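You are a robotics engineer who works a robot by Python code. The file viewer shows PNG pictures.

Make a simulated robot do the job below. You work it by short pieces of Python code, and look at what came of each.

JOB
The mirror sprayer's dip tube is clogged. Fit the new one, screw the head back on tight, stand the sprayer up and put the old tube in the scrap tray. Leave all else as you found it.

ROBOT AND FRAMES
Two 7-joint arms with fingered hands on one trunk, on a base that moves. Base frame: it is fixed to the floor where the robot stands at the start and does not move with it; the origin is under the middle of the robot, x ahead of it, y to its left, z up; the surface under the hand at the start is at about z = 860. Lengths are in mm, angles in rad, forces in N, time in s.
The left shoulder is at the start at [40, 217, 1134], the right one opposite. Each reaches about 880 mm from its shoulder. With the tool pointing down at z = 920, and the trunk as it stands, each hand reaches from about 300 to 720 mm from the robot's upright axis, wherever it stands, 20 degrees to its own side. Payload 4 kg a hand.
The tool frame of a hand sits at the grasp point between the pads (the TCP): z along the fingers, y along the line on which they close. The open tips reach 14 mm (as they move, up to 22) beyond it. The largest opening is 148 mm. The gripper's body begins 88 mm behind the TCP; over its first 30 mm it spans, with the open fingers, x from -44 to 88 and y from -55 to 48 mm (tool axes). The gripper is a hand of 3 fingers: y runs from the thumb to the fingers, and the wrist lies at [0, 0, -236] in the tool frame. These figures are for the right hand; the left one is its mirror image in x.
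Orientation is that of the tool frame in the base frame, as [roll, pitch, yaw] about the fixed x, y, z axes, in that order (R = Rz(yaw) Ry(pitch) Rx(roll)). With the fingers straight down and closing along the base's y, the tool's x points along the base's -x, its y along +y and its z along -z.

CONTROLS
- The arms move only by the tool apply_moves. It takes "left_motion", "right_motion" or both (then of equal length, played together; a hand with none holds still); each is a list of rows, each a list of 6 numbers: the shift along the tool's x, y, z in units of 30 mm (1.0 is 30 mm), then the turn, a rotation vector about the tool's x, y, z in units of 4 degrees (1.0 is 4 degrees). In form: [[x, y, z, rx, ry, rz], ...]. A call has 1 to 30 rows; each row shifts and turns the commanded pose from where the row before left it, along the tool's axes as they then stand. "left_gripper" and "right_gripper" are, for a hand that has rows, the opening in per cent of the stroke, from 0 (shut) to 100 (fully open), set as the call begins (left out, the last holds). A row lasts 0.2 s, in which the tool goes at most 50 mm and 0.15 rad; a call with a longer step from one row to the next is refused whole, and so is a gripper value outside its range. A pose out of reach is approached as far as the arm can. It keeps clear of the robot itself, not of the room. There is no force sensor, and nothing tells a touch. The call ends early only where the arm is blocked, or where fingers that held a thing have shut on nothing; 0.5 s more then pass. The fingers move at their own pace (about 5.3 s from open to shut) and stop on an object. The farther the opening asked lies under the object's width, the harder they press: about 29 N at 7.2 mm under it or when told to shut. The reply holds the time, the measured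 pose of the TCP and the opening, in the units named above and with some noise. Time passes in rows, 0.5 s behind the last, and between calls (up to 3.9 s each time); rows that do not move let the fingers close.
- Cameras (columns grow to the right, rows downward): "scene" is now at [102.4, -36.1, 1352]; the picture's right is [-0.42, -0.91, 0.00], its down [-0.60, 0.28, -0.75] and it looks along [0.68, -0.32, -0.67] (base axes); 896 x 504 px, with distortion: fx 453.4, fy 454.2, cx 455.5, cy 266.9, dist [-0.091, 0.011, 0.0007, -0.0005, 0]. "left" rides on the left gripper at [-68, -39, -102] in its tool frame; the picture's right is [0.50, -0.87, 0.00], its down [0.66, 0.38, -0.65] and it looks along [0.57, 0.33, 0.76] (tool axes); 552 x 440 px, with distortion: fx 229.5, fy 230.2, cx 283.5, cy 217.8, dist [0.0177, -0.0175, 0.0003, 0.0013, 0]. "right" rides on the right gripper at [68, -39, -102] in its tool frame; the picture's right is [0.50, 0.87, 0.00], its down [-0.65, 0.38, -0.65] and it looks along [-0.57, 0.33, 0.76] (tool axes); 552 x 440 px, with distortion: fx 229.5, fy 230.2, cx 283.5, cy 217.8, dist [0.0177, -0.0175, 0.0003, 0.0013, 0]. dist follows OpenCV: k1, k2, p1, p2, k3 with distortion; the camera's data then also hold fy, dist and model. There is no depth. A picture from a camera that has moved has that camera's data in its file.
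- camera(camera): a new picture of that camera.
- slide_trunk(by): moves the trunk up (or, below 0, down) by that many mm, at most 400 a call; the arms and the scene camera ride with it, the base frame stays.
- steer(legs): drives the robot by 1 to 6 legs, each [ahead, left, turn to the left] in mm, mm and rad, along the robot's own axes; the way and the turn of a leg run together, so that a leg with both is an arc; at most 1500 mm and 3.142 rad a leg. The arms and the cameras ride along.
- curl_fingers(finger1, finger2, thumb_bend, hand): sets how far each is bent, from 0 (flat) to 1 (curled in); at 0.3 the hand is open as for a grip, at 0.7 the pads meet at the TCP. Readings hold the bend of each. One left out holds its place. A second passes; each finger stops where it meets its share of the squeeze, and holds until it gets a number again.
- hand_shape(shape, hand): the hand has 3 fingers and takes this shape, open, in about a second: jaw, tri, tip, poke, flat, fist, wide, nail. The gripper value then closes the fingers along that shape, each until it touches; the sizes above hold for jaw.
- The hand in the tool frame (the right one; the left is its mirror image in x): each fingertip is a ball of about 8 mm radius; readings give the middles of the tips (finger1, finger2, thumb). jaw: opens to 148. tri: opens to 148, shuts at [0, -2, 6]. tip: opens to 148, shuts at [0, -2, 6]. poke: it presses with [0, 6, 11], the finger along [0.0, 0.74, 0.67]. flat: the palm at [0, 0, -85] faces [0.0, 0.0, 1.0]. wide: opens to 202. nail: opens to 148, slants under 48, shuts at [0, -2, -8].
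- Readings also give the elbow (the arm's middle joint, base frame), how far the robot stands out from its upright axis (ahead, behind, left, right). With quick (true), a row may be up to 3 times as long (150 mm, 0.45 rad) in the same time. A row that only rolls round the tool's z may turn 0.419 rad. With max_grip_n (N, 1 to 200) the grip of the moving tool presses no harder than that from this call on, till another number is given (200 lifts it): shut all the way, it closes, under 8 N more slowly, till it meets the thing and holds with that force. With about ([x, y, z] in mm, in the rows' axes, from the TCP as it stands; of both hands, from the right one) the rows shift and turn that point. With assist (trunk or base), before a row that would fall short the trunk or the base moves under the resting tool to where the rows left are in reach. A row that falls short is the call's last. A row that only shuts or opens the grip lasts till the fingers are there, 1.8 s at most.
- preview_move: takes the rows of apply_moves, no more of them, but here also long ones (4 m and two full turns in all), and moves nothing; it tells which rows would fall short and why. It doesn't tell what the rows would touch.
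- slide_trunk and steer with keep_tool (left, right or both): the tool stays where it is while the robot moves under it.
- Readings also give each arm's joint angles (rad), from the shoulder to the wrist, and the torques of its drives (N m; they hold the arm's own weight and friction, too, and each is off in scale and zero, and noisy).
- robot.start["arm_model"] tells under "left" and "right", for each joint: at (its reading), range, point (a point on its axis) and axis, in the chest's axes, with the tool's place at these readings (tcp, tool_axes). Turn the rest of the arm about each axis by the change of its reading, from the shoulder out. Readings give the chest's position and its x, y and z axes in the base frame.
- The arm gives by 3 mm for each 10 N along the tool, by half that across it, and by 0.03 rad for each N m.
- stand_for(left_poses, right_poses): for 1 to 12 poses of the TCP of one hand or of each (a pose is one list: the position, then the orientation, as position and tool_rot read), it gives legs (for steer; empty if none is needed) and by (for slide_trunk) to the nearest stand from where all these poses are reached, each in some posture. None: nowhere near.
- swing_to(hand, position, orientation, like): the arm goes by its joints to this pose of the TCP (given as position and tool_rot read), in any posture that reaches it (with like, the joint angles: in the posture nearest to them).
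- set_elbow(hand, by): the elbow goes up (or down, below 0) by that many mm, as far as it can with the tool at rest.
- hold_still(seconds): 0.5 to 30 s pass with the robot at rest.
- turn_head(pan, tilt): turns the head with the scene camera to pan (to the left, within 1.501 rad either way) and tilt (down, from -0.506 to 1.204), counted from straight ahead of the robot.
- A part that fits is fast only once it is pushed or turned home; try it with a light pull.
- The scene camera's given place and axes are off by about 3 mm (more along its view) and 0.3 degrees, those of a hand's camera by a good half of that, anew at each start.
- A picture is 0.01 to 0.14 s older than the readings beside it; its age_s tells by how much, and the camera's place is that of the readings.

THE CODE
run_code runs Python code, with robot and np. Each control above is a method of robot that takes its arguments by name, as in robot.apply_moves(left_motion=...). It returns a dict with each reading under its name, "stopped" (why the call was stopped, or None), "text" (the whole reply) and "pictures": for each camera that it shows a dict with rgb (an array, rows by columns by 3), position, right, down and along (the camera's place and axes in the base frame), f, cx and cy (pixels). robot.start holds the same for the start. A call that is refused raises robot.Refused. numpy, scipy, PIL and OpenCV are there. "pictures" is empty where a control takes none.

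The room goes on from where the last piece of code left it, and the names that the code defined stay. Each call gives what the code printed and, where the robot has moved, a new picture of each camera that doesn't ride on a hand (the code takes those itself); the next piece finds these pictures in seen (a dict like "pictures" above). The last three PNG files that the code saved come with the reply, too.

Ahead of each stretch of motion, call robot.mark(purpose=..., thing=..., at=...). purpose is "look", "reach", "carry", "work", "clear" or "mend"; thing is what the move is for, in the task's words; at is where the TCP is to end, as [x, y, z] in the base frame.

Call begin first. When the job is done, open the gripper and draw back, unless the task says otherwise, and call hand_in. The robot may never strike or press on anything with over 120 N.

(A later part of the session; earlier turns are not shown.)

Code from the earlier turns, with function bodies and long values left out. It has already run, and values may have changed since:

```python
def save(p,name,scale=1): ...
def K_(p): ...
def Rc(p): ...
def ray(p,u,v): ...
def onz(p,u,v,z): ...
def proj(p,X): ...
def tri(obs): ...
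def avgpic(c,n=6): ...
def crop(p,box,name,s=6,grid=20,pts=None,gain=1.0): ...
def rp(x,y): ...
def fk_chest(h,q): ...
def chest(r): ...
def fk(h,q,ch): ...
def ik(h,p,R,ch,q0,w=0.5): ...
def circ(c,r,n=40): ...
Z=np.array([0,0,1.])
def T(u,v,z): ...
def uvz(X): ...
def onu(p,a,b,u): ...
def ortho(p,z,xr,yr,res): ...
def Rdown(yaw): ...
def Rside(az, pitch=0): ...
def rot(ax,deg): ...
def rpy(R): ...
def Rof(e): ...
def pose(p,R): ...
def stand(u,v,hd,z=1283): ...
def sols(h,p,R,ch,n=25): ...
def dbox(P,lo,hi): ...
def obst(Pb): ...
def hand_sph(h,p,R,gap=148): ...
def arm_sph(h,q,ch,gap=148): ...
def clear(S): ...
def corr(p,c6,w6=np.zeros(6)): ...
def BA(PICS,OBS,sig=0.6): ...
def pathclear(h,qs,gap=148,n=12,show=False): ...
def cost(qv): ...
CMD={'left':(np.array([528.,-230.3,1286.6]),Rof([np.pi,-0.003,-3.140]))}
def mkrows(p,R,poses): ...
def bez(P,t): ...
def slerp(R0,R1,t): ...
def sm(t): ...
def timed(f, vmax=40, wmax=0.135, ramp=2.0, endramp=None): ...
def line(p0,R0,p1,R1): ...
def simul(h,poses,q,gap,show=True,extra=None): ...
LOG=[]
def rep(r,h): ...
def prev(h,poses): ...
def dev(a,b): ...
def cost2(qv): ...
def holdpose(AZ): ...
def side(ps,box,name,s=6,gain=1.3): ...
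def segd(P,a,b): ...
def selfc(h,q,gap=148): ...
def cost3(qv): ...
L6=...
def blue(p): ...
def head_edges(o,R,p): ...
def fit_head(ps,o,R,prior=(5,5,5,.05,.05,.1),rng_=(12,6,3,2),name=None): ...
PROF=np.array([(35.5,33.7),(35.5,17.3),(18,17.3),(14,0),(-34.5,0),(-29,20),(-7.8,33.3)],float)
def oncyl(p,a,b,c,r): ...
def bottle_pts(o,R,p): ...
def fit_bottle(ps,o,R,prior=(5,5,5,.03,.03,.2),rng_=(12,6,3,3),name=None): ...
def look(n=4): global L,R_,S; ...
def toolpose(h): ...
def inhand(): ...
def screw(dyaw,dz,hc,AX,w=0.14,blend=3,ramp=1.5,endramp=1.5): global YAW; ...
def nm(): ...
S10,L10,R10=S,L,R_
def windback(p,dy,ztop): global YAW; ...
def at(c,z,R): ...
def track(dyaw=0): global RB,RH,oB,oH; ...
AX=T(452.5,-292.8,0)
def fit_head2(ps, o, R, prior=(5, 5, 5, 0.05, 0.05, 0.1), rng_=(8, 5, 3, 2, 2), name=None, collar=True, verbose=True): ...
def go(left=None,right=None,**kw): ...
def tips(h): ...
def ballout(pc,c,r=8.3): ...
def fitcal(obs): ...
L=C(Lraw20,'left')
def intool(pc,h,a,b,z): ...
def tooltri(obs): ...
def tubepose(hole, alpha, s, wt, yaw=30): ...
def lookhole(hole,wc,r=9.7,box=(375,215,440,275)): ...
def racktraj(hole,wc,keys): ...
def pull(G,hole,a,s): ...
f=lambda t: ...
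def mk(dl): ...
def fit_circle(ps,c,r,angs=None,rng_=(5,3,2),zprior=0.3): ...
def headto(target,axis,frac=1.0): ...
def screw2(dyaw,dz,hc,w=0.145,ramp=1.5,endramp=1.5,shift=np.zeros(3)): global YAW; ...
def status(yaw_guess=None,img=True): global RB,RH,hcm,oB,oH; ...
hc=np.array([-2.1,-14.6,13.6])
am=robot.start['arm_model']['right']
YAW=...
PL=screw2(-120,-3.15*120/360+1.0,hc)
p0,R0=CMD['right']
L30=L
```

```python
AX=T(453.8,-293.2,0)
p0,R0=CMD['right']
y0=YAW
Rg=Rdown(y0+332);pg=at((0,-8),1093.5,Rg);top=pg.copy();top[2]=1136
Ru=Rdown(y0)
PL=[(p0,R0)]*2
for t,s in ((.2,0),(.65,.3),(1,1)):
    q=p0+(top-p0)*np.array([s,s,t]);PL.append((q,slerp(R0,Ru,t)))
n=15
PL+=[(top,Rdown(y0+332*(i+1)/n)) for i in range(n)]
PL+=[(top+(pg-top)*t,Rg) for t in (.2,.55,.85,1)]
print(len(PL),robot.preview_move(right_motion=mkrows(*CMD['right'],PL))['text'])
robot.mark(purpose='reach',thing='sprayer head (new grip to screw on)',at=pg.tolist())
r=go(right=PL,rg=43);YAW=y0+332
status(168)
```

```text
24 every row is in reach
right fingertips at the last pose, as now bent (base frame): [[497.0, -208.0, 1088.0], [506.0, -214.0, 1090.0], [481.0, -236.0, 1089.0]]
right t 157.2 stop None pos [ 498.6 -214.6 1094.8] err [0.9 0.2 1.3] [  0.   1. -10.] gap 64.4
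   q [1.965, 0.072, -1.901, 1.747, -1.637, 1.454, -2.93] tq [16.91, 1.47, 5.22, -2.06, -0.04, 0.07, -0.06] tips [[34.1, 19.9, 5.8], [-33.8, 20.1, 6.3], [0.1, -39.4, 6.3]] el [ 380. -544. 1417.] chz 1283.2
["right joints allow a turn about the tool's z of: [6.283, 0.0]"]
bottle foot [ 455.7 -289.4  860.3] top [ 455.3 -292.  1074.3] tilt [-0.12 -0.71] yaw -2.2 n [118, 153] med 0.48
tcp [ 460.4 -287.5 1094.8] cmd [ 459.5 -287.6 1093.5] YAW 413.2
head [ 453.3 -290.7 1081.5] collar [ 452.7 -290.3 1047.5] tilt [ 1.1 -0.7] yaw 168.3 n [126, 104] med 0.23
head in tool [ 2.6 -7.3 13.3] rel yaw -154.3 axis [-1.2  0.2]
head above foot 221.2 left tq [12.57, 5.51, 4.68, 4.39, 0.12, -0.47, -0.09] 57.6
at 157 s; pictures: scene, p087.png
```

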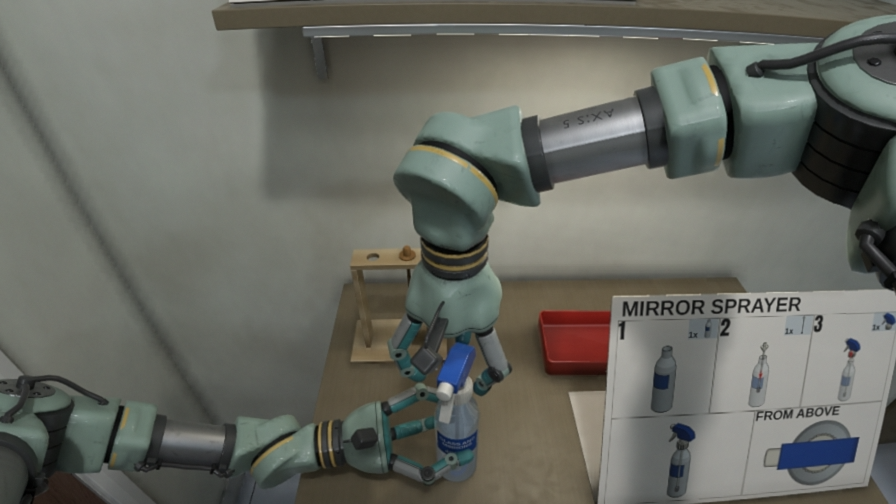

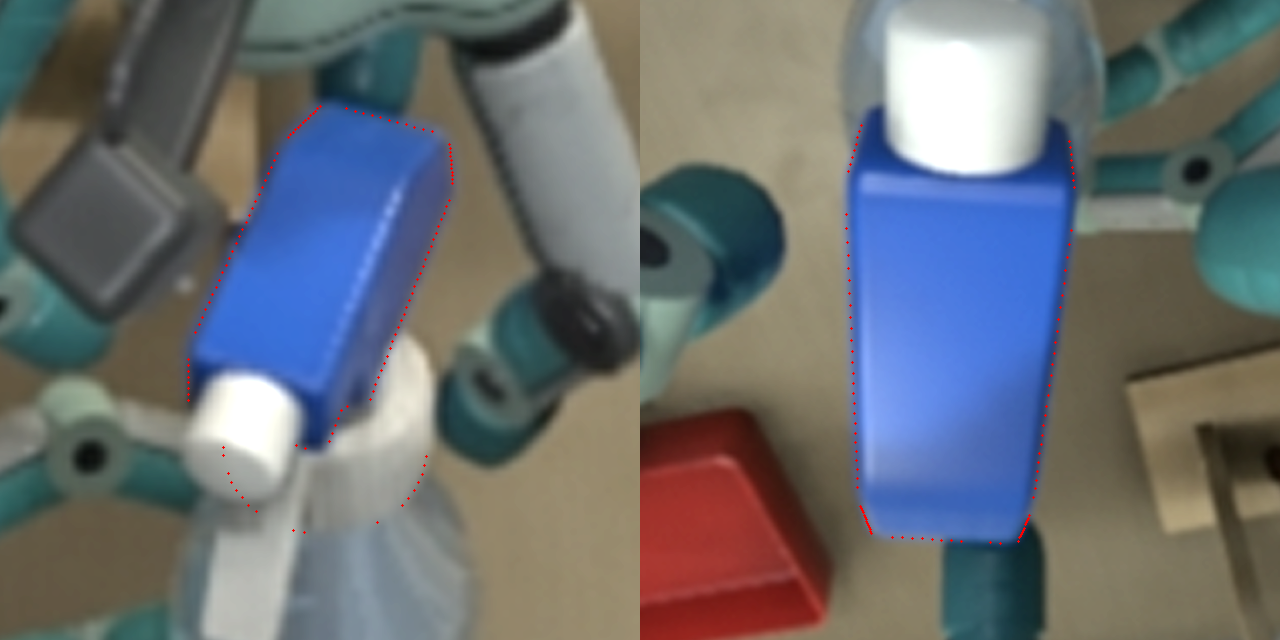

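```python
r=go(right=[CMD['right']]*7,rg=0)
status(148)
side([L6,L30,L],(118,0,196,58),nm(),8,gain=1.4)
```

```text
right t 161.1 stop None pos [ 498.7 -212.7 1092.4] err [ 1.   2.1 -1.1] [  1.  -2. -10.] gap 36.3
   q [1.965, 0.073, -1.901, 1.752, -1.641, 1.45, -2.923] tq [18.02, 2.26, 6.31, -1.9, 0.32, 0.26, -0.12] tips [[10.4, 6.5, 4.8], [-29.0, 17.0, 5.2], [-0.4, -24.2, 4.7]] el [ 380. -544. 1417.] chz 1283.2
["right joints allow a turn about the tool's z of: [6.283, 0.0]"]
bottle foot [ 456.1 -289.4  860.6] top [ 454.5 -291.6 1074.6] tilt [-0.43 -0.59] yaw -2.1 n [117, 152] med 0.48
tcp [ 460.8 -285.7 1092.4] cmd [ 459.5 -287.6 1093.5] YAW 413.2
head [ 452.8 -290.4 1081.5] collar [ 452.5 -289.7 1047.5] tilt [ 0.6 -1.1] yaw 168.4 n [106, 91] med 0.25
head in tool [ 2.2 -9.  10.9] rel yaw -154.2 axis [-1.3 -0.3]
head above foot 220.9 left tq [12.57, 5.12, 4.3, 3.98, 0.21, -0.23, 0.02] 57.7
at 161 s; pictures: scene, p088.png, p089.png
```

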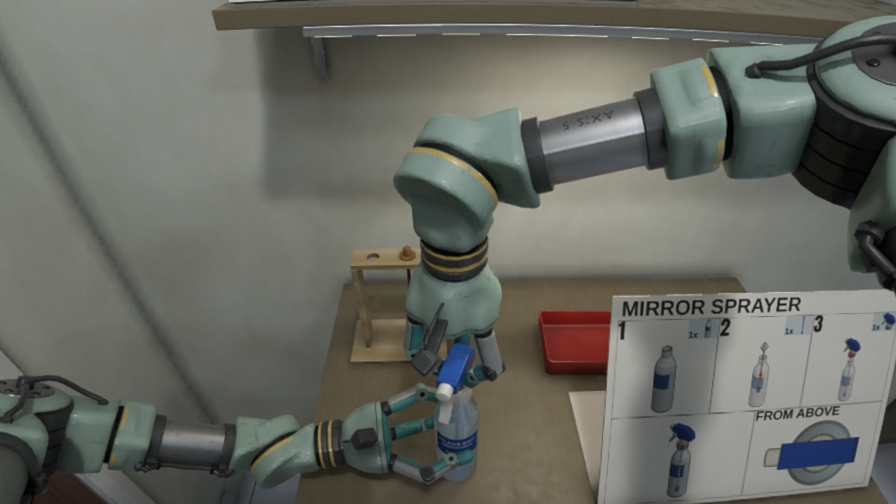

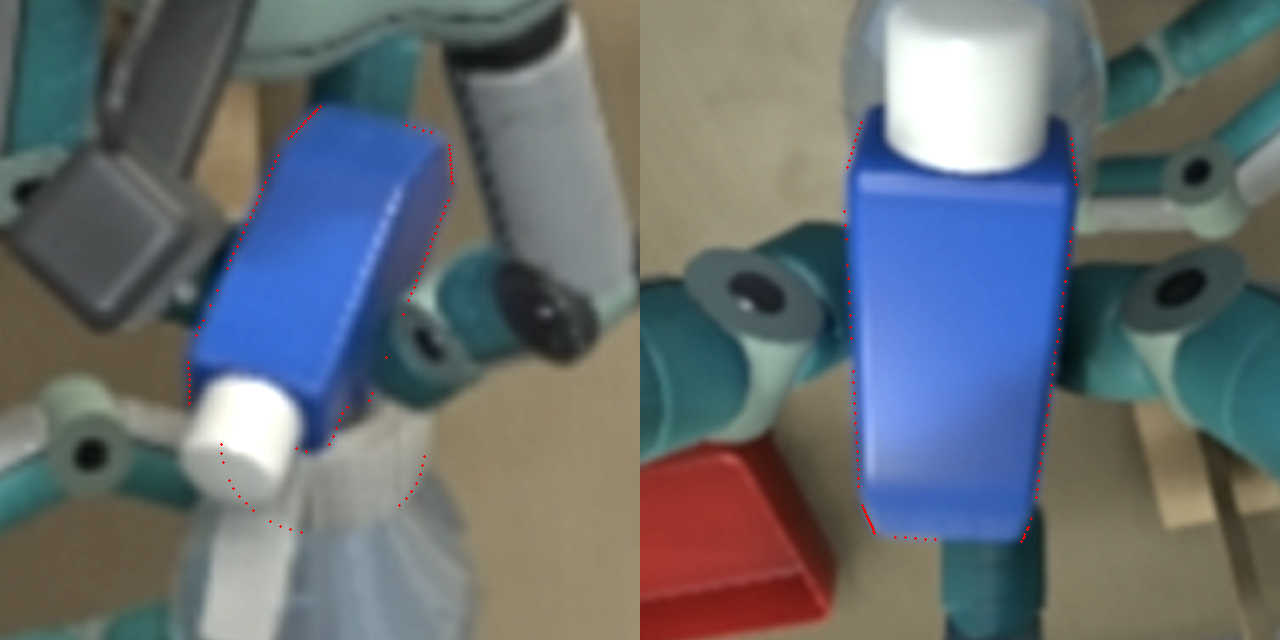

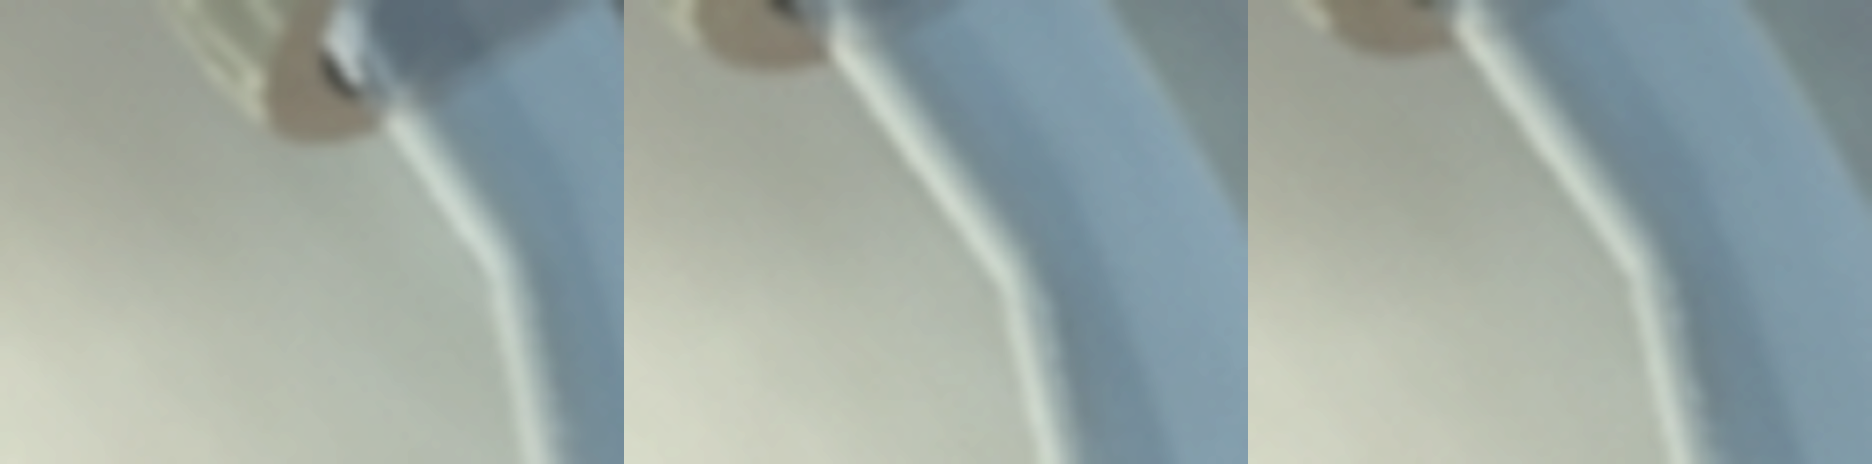

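```python
hc=np.array([0.8,-9.6,12.])
p0,R0=CMD['right'];y0=YAW
def scr(dyaw,dz0,hc,w=0.145,ramp=1.5,endramp=1.5):
    global YAW
    p0,R0=CMD['right'];y0=YAW
    def nom(t):
        R=Rdown(y0+dyaw*t);return at(hc,p0[2]+dz0+3.15*dyaw/360*t,R),R
    off=p0-nom(0)[0];tb=min(1,25/abs(dyaw));YAW=y0+dyaw
    return timed(lambda t:(nom(t)[0]+off*(1-sm(t/tb)),nom(t)[1]),20,w,ramp,endramp)
PL=scr(-225,-2.0,hc);print(len(PL))
robot.mark(purpose='work',thing='sprayer head (screw it on)',at=PL[-1][0].tolist())
r=go(right=PL)
oH=T(454.6,-291.7,1078.3)
status(168-225)
side([L6,L30,L],(118,0,196,58),nm(),8,gain=1.4)
```

```text
29
right t 167.5 stop None pos [ 484.7 -219.5 1090.6] err [1.4 2.3 1.1] [  8.  -5. -17.] gap 36.5
   q [1.868, 0.117, -1.78, 1.82, -1.799, 1.585, 1.049] tq [15.0, 1.77, 3.72, -0.18, 0.22, 0.68, 0.01] tips [[9.3, 6.1, 4.3], [-29.3, 14.4, 3.9], [-0.4, -24.2, 4.7]] el [ 390. -562. 1386.] chz 1283.6
["right joints allow a turn about the tool's z of: [2.618, -4.014]"]
bottle foot [ 455.5 -289.2  860.7] top [ 453.5 -292.9 1074.6] tilt [-0.54 -0.99] yaw -3.0 n [117, 158] med 0.49
tcp [ 445.9 -290.3 1090.6] cmd [ 444.2 -292.3 1089.5] YAW 188.2
head [ 452.4 -291.7 1078.9] collar [ 452.7 -291.8 1044.9] tilt [-0.6  0.2] yaw -56.5 n [70, 70] med 0.23
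head in tool [ 1.3 -6.4 11.7] rel yaw -153.7 axis [-0.6  0.3]
head above foot 218.3 left tq [13.13, 6.5, 5.29, 3.17, 0.57, -0.26, 0.02] 57.7
at 168 s; pictures: scene, p090.png, p091.png
```

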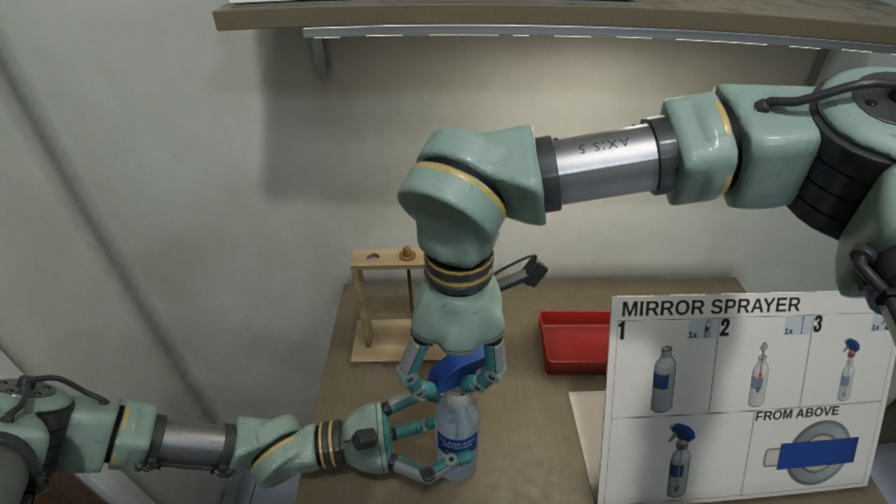

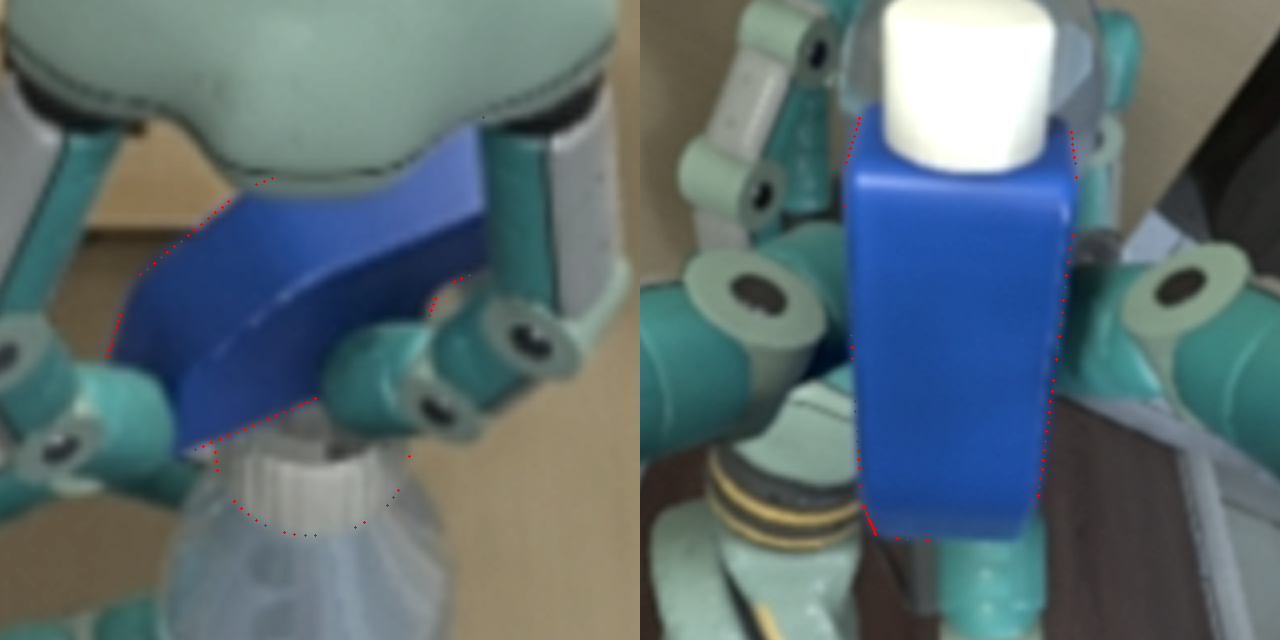

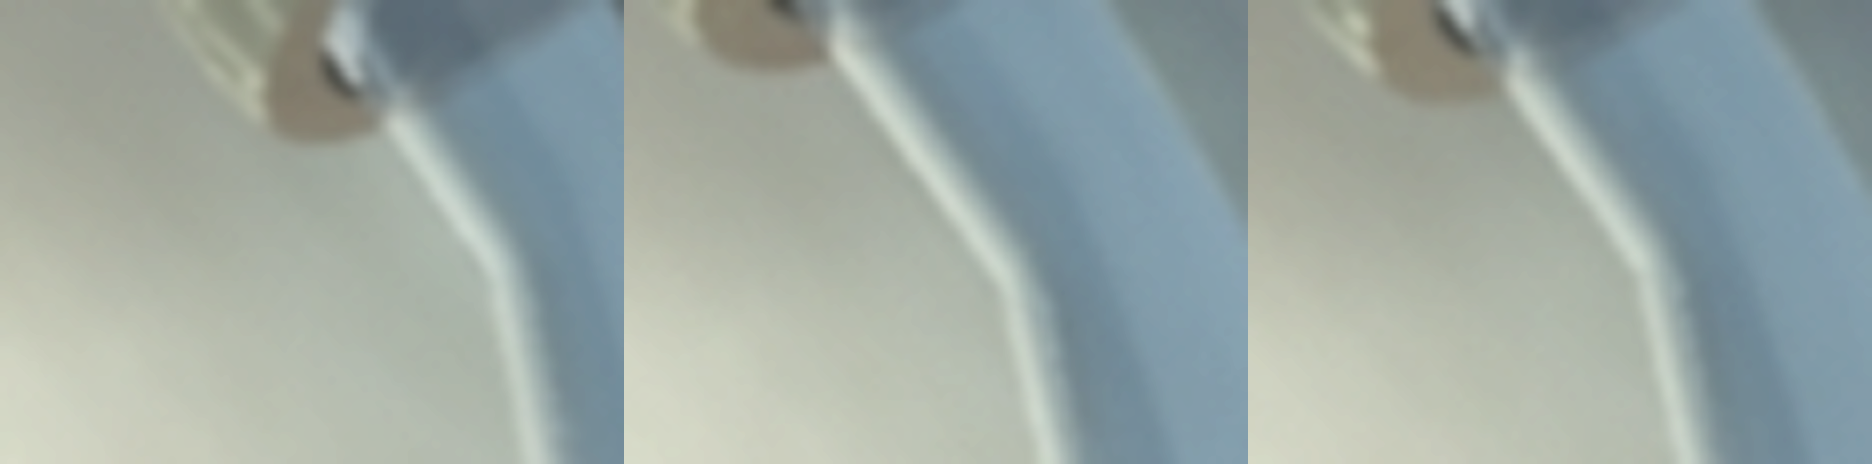

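```python
hc=np.array([1.0,-8.6,12.])
PL=scr(-103,0,hc);print(len(PL))
robot.mark(purpose='work',thing='sprayer head (screw it on)',at=PL[-1][0].tolist())
r=go(right=PL)
oH=T(454.6,-291.7,1077.6)
status(-56.5-103)
side([L6,L30,L],(118,0,196,58),nm(),8,gain=1.4)
```

```text
14
right t 170.9 stop None pos [ 494.6 -210.9 1088.3] err [-0.   1.8 -0.3] [  4.  -7. -11.] gap 36.6
   q [1.775, 0.108, -1.679, 1.761, -1.93, 1.737, 2.765] tq [15.2, 0.77, 4.44, 0.08, 0.5, 0.48, 0.07] tips [[10.5, 5.8, 4.0], [-29.5, 16.2, 4.1], [0.2, -23.2, 4.9]] el [ 395. -558. 1353.] chz 1284.9
["right joints allow a turn about the tool's z of: [0.698, -5.76]"]
bottle foot [ 455.7 -289.3  860.4] top [ 454.2 -291.7 1074.4] tilt [-0.4  -0.63] yaw -2.8 n [117, 153] med 0.49
tcp [ 457.  -283.3 1088.3] cmd [ 456.8 -285.1 1088.6] YAW 85.19999999999999
head [ 452.7 -290.8 1078.6] collar [ 452.2 -291.  1044.6] tilt [0.7 0.4] yaw -159.3 n [86, 77] med 0.24
head in tool [ 2.5 -8.4  9.6] rel yaw -153.9 axis [-1.   0.8]
head above foot 218.2 left tq [13.44, 4.87, 5.69, 3.97, 0.38, -0.39, 0.01] 57.6
at 171 s; pictures: scene, p092.png, p093.png
```

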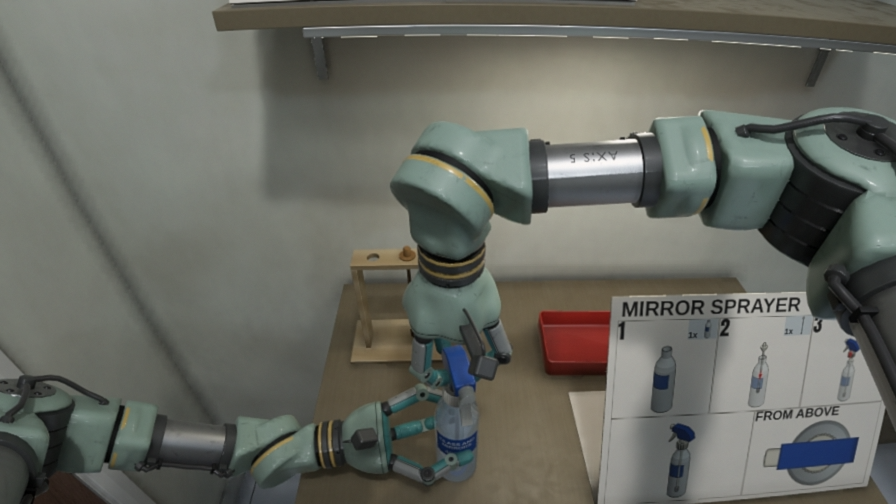

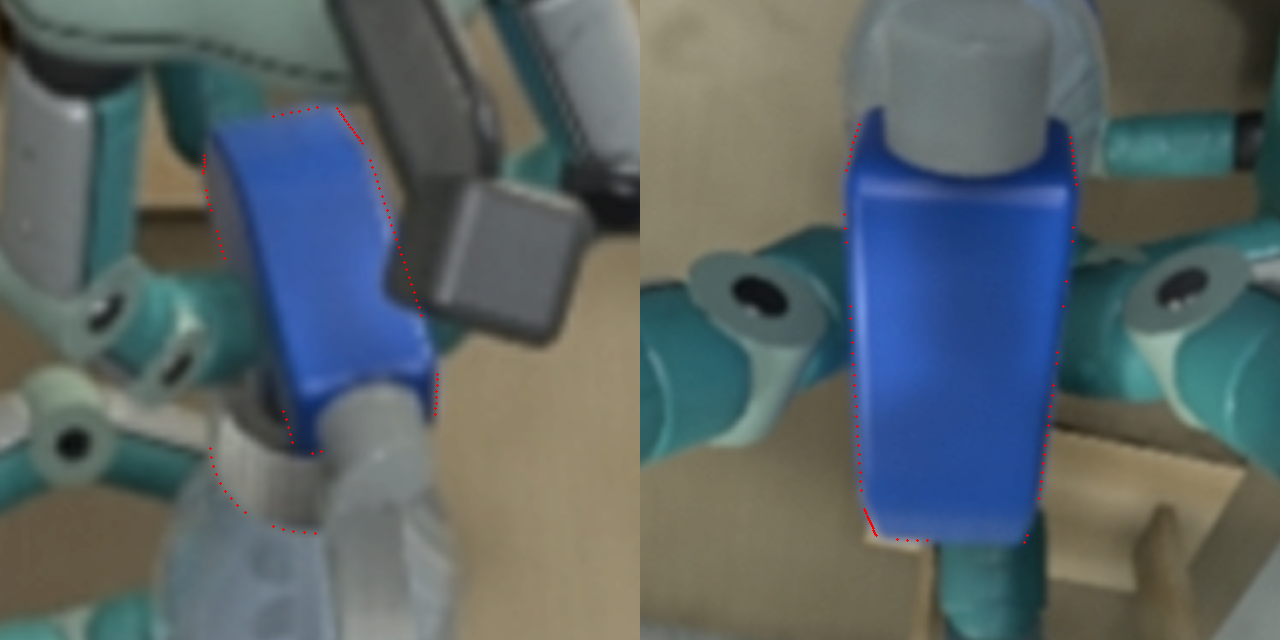

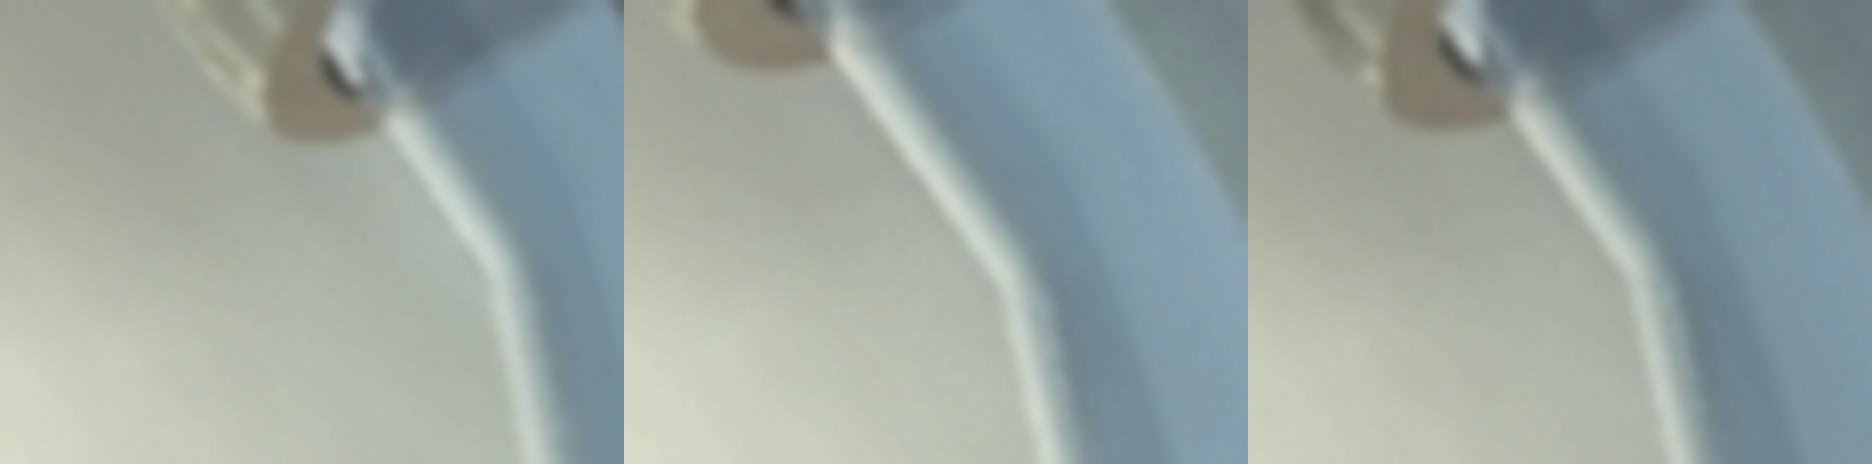

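```python
p0,R0=CMD['right'];y0=YAW;dy=205.5
Rg=Rdown(y0+dy);pg=at((0,-8),1091.0,Rg);top=pg.copy();top[2]=1134
PL=[(p0,R0)]*3
for t,s in ((.2,0),(.65,.1),(1,.6)):
    q=p0+(top-p0)*np.array([s,s,t]);PL.append((q,R0))
top=PL[-1][0]
n=9
PL+=[(top,Rdown(y0+dy*(i+1)/n)) for i in range(n)]
PL+=[(top+(pg-top)*np.array([s,s,t]),Rg) for t,s in ((.2,.7),(.55,1),(.85,1),(1,1))]
robot.mark(purpose='reach',thing='sprayer head (new grip to tighten)',at=pg.tolist())
r=go(right=PL,rg=46);YAW=y0+dy
status(200.7)
```

```text
right t 176.1 stop None pos [ 494.7 -228.1 1089.4] err [-1.1  0.6 -1.6] [ 1. -1. -9.] gap 68.2
   q [1.909, 0.122, -1.843, 1.798, -1.733, 1.524, -0.78] tq [17.35, 1.41, 5.53, -1.58, 0.03, 0.03, -0.11] tips [[35.9, 20.9, 5.8], [-37.1, 21.6, 6.2], [0.1, -41.6, 6.8]] el [ 381. -558. 1401.] chz 1284.9
["right joints allow a turn about the tool's z of: [4.363, -2.094]"]
bottle foot [ 455.8 -289.6  860.4] top [ 455.1 -291.8 1074.4] tilt [-0.17 -0.59] yaw -2.3 n [118, 150] med 0.46
tcp [ 454.5 -300.3 1089.4] cmd [ 455.5 -301.  1091. ] YAW 290.7
head [ 453.8 -291.8 1077.5] collar [ 453.9 -291.7 1043.5] tilt [-0.1 -0.3] yaw -159.0 n [134, 94] med 0.52
head in tool [ 1.  -8.4 11.9] rel yaw 0.9 axis [-0.1  0.2]
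head above foot 217.1 left tq [12.75, 5.1, 4.52, 4.27, 0.08, -0.59, 0.0] 57.6
at 176 s; pictures: scene, p094.png
```

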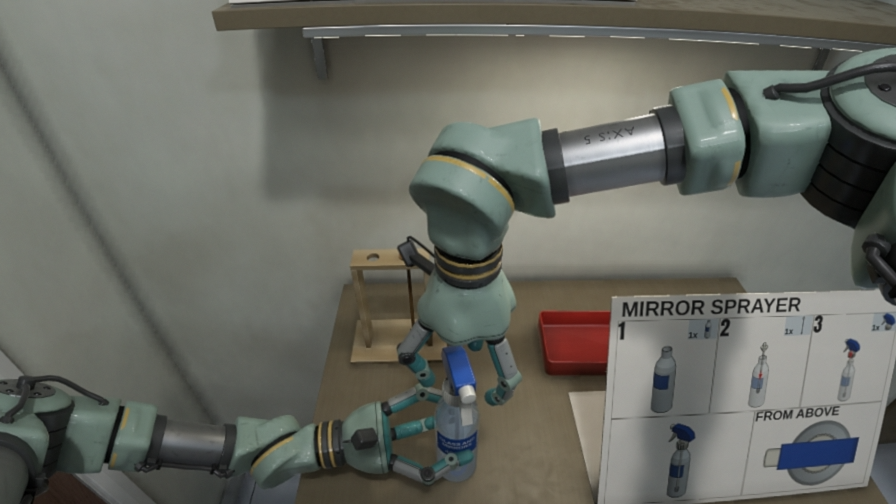

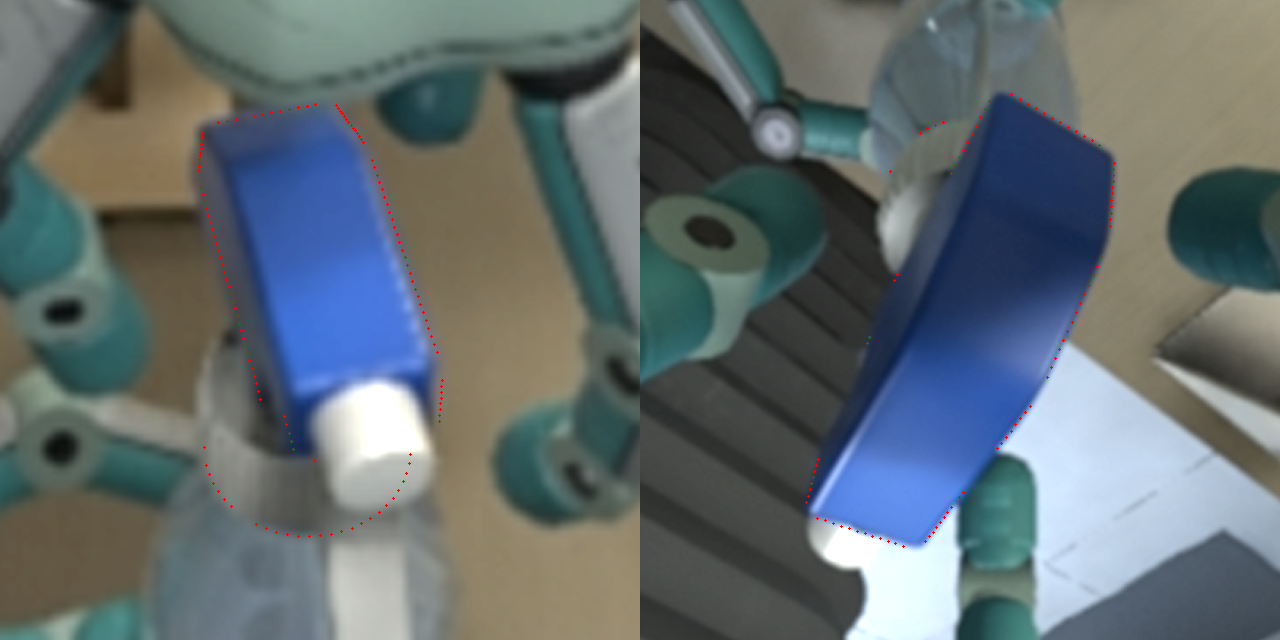

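```python
p0,R0=CMD['right'];p1=p0+3.0*Z
r=go(right=[(p1,R0)]*15,rg=0)
status(200.7)
```

```text
right t 180.4 stop None pos [ 495.8 -226.8 1092.9] err [ 0.   1.9 -1.1] [  2.   1. -11.] gap 23.3
   q [1.915, 0.124, -1.841, 1.792, -1.726, 1.527, -0.787] tq [19.62, 2.08, 6.72, -2.59, -0.22, 0.02, -0.14] tips [[8.1, 7.0, 2.2], [-3.3, 6.0, 4.8], [0.4, -26.2, 5.1]] el [ 383. -565. 1400.] chz 1284.9
["right joints allow a turn about the tool's z of: [4.363, -2.094]"]
bottle foot [ 453.5 -288.3  858.3] top [ 458.3 -292.1 1072.2] tilt [ 1.27 -1.01] yaw -0.4 n [112, 139] med 0.49
tcp [ 455.8 -299.2 1092.9] cmd [ 455.5 -301.  1094. ] YAW 290.7
head [ 455.4 -289.  1077.9] collar [ 455.7 -289.3 1043.9] tilt [-0.5  0.5] yaw -158.0 n [89, 83] med 0.29
head in tool [  1.6 -10.   15. ] rel yaw 1.9 axis [-0.4 -0.7]
head above foot 219.6 left tq [11.69, 5.18, 3.29, 4.2, -0.21, -0.03, -0.15] 57.6
at 180 s; pictures: scene, p095.png
```

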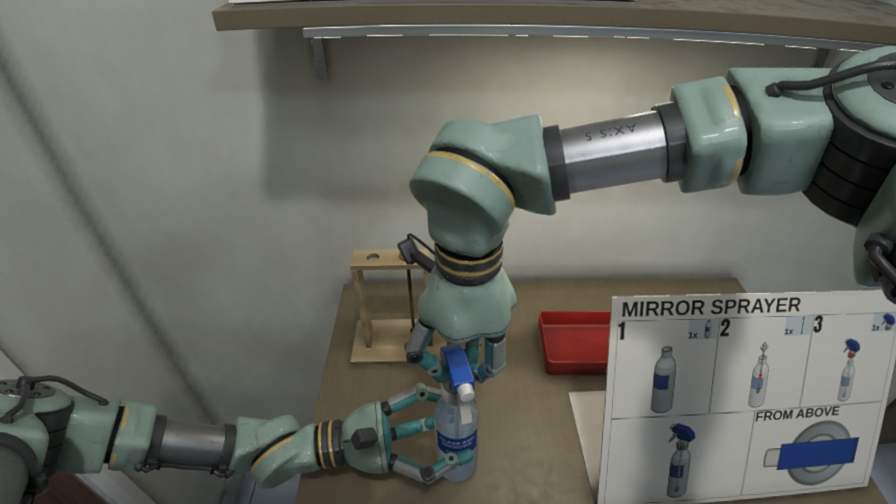

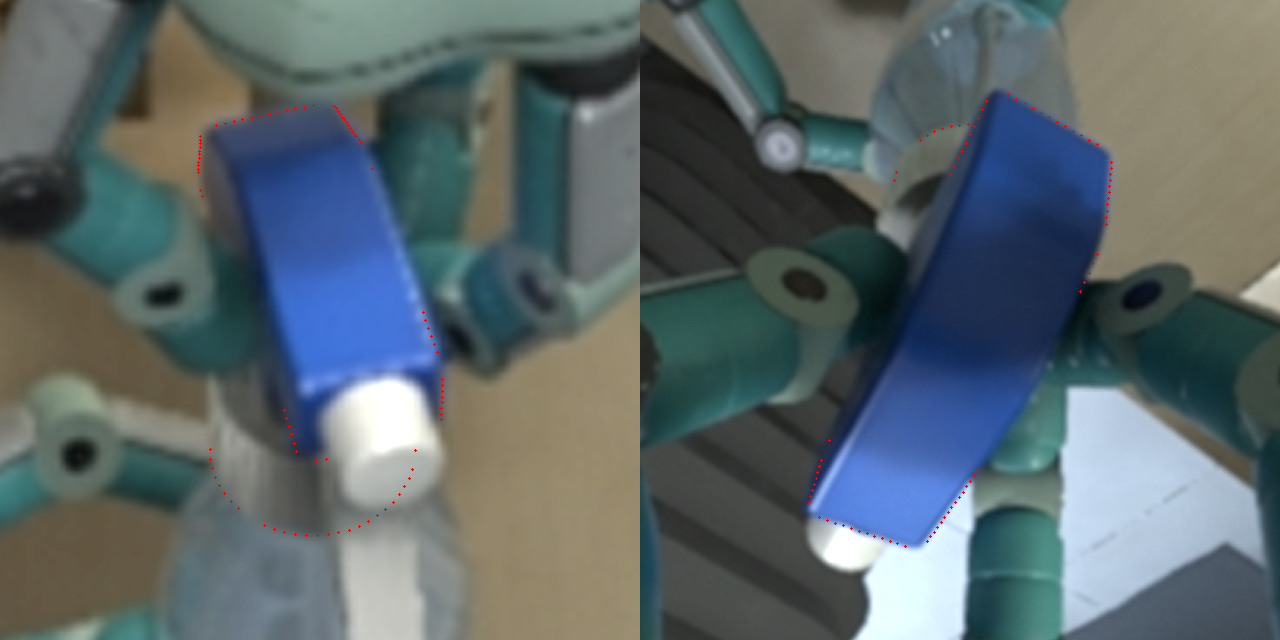

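```python
hc=np.array([1.5,-10.5,15.])
PL=scr(-100,-2.0,hc,w=0.13,endramp=4);print(len(PL))
robot.mark(purpose='work',thing='sprayer head (tighten it)',at=PL[-1][0].tolist())
r=go(right=PL)
oH=T(454.6,-291.7,1076.8);oB=T(455.7,-289.5,860.4);RB=rot(Z,-2.5)
status(102)
side([L6,L30,L],(118,0,196,58),nm(),8,gain=1.4)
```

```text
17
right t 185.0 stop None pos [ 481.9 -220.5 1090.6] err [-0.4  1.2 -0.5] [-4. -4. -3.] gap 24.3
   q [1.843, 0.117, -1.745, 1.824, -1.843, 1.642, 0.986] tq [16.5, 1.05, 4.69, -1.49, -0.22, 0.22, 0.18] tips [[9.4, 3.6, 2.9], [-1.3, 5.0, 4.2], [0.2, -27.1, 4.5]] el [ 391. -563. 1378.] chz 1284.9
["right joints allow a turn about the tool's z of: [2.618, -4.014]"]
bottle foot [ 453.9 -288.5  860.9] top [ 455.8 -293.7 1074.9] tilt [ 0.49 -1.4 ] yaw -2.9 n [118, 146] med 0.3
tcp [ 443.  -290.9 1090.6] cmd [ 443.3 -292.1 1091.1] YAW 190.7
head [ 456.2 -291.9 1076.7] collar [ 456.5 -292.4 1042.7] tilt [-0.4  0.9] yaw 110.2 n [40, 119] med 0.25
head in tool [  1.4 -13.1  14. ] rel yaw 9.7 axis [-0.6  0.2]
head above foot 215.8 left tq [11.71, 4.84, 4.4, 3.98, 0.04, -0.58, -0.05] 57.7
at 185 s; pictures: scene, p096.png, p097.png
```

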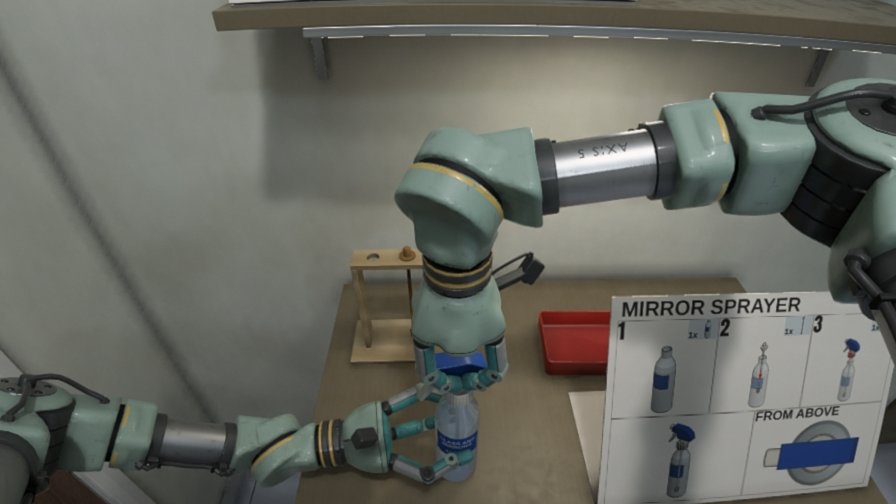

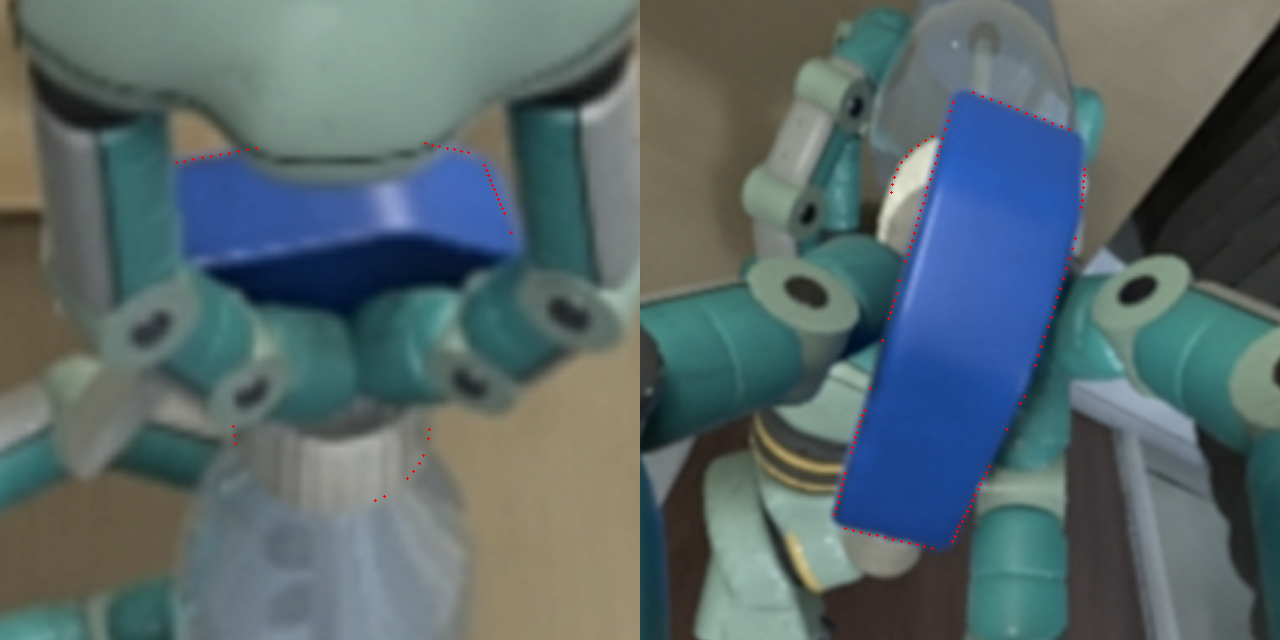

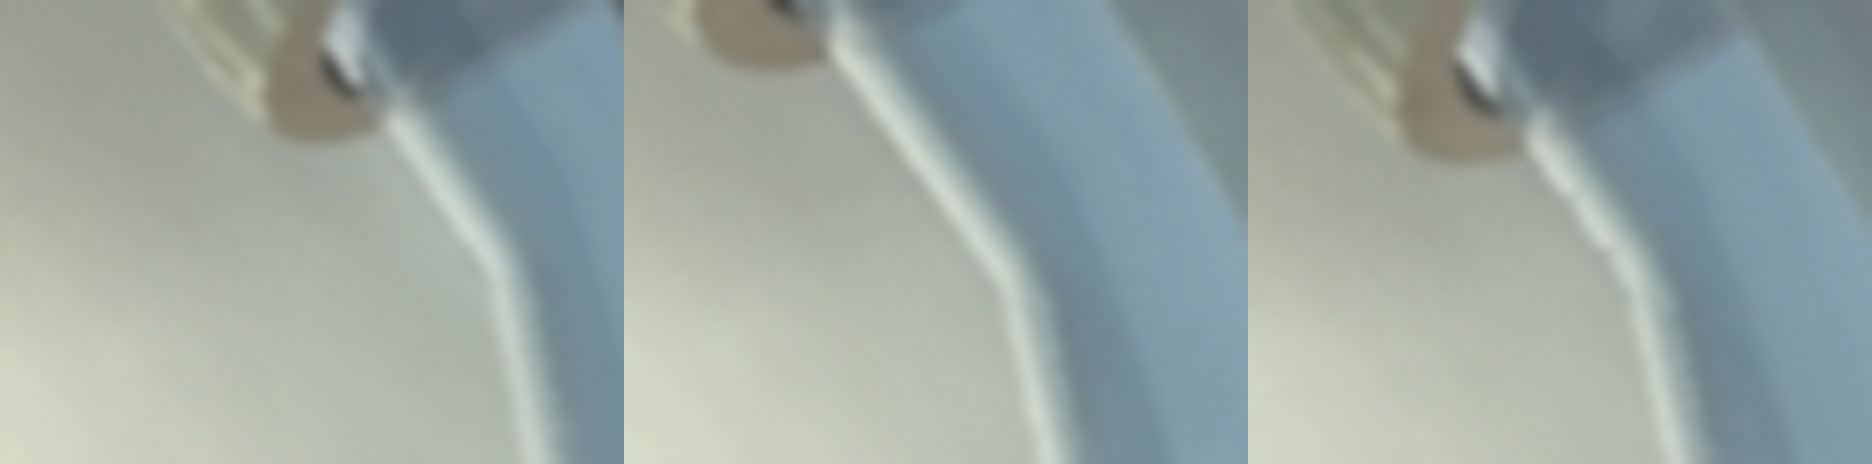

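```python
hc=np.array([1.5,-11.3,15.])
PL=scr(-20,0,hc,w=0.06,endramp=2);print(len(PL))
robot.mark(purpose='work',thing='sprayer head (tighten it)',at=PL[-1][0].tolist())
r=go(right=PL)
status(100)
side([L6,L30,L],(118,0,196,58),nm(),8,gain=1.4)
```

```text
8
right t 187.2 stop None pos [ 481.9 -215.2 1090.4] err [-0.1  2.7 -0.5] [-4. -6.  6.] gap 25.1
   q [1.822, 0.11, -1.723, 1.819, -1.873, 1.674, 1.323] tq [15.73, 2.04, 4.9, -0.93, 0.38, 0.74, 0.48] tips [[13.2, 1.3, 3.1], [2.1, 4.5, 4.8], [-0.5, -27.3, 5.0]] el [ 391. -558. 1371.] chz 1284.9
["right joints allow a turn about the tool's z of: [2.269, -4.363]"]
bottle foot [ 453.5 -287.3  860.8] top [ 454.9 -295.7 1074.6] tilt [ 0.38 -2.23] yaw -4.2 n [118, 147] med 0.33
tcp [ 443.8 -285.6 1090.4] cmd [ 443.5 -288.3 1091. ] YAW 170.7
head [ 453.8 -294.2 1078.8] collar [ 453.8 -295.9 1044.8] tilt [-0.1  2.9] yaw 100.2 n [32, 108] med 0.24
head in tool [  5.1 -12.1  11.7] rel yaw 19.2 axis [-2.5  0.6]
head above foot 218.1 left tq [13.23, 6.09, 4.38, 3.18, 0.43, -0.34, 0.0] 57.3
at 187 s; pictures: scene, p098.png, p099.png
```

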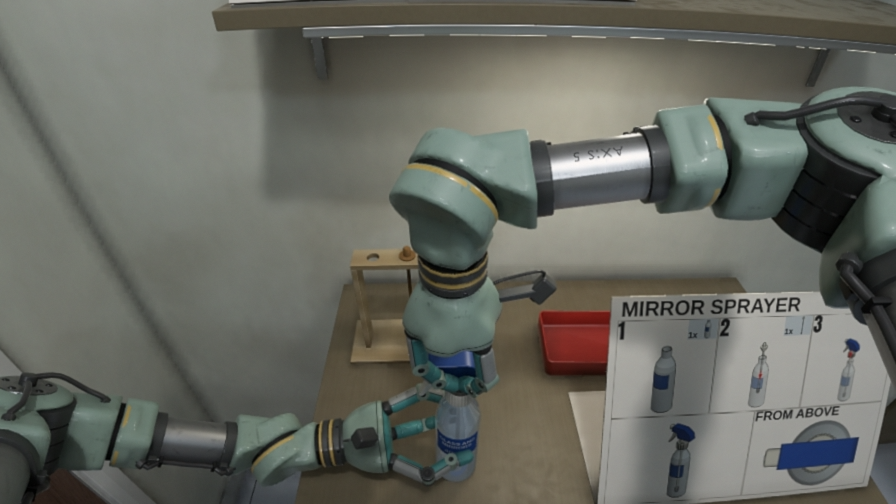

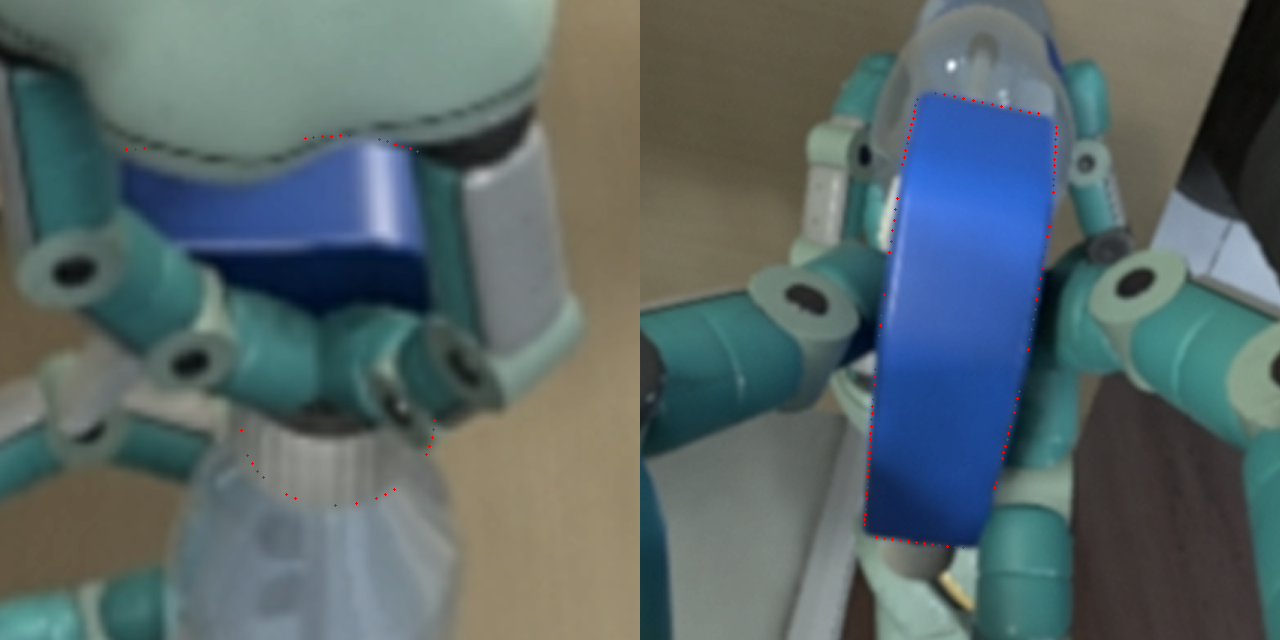

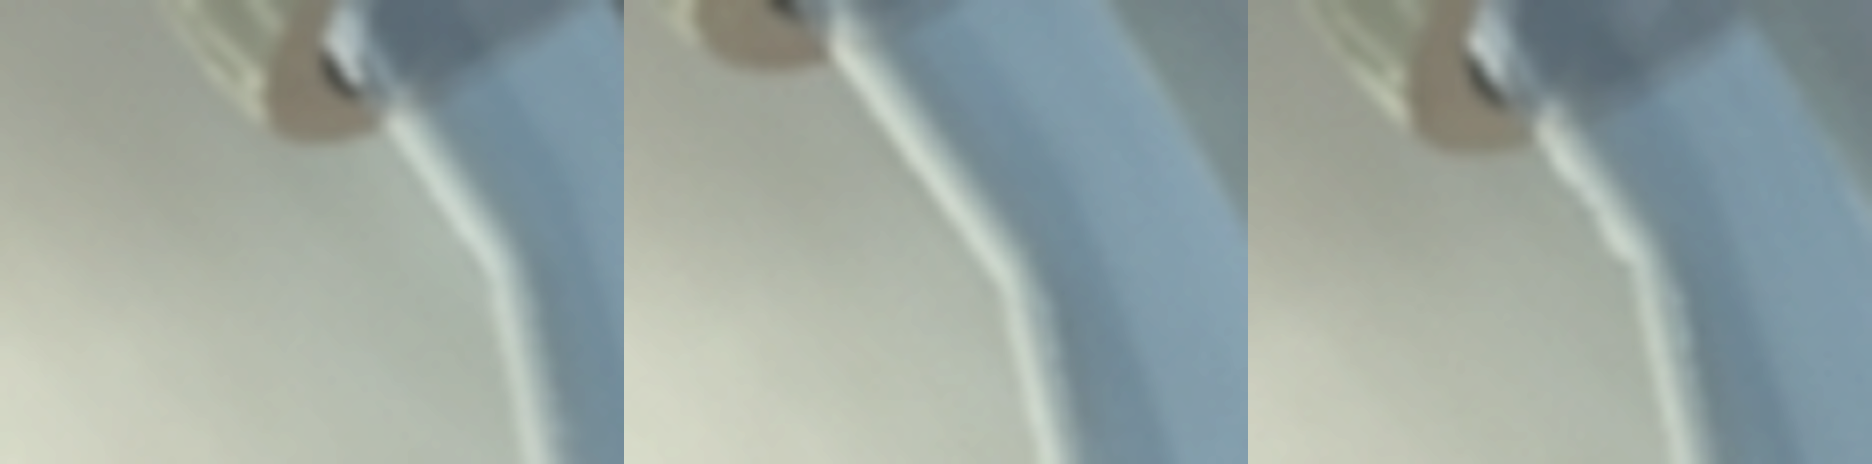

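```python
hc=np.array([4.0,-12.0,15.])
PL=scr(-14,0,hc,w=0.05,endramp=2);print(len(PL))
robot.mark(purpose='work',thing='sprayer head (tighten it)',at=PL[-1][0].tolist())
r=go(right=PL)
oH=T(454.6,-292.7,1076.8)
status(95)
side([L6,L30,L],(118,0,196,58),nm(),8,gain=1.4)
```

```text
7
right t 189.3 stop None pos [ 484.8 -210.2 1090.9] err [1.3 2.6 0.1] [  4. -13.  17.] gap 25.1
   q [1.806, 0.101, -1.705, 1.803, -1.895, 1.693, 1.548] tq [15.67, 1.68, 4.66, -1.6, 0.65, 0.7, 0.8] tips [[14.1, 0.8, 2.7], [3.5, 4.7, 2.7], [-0.5, -27.3, 5.0]] el [ 396. -554. 1366.] chz 1284.9
["right joints allow a turn about the tool's z of: [1.92, -4.538]"]
bottle foot [ 455.1 -287.4  859.6] top [ 456.5 -293.5 1073.5] tilt [ 0.38 -1.62] yaw -7.8 n [121, 147] med 0.28
tcp [ 447.4 -281.1 1090.9] cmd [ 445.7 -283.4 1090.8] YAW 156.7
head [ 455.4 -292.5 1077.1] collar [ 455.8 -293.8 1043.1] tilt [-0.6  2.1] yaw 89.7 n [64, 107] med 0.26
head in tool [  5.8 -12.6  13.9] rel yaw 22.0 axis [-2.  1.]
head above foot 217.5 left tq [12.98, 4.99, 4.95, 3.56, 0.57, -0.22, -0.09] 56.0
at 189 s; pictures: scene, p100.png, p101.png
```

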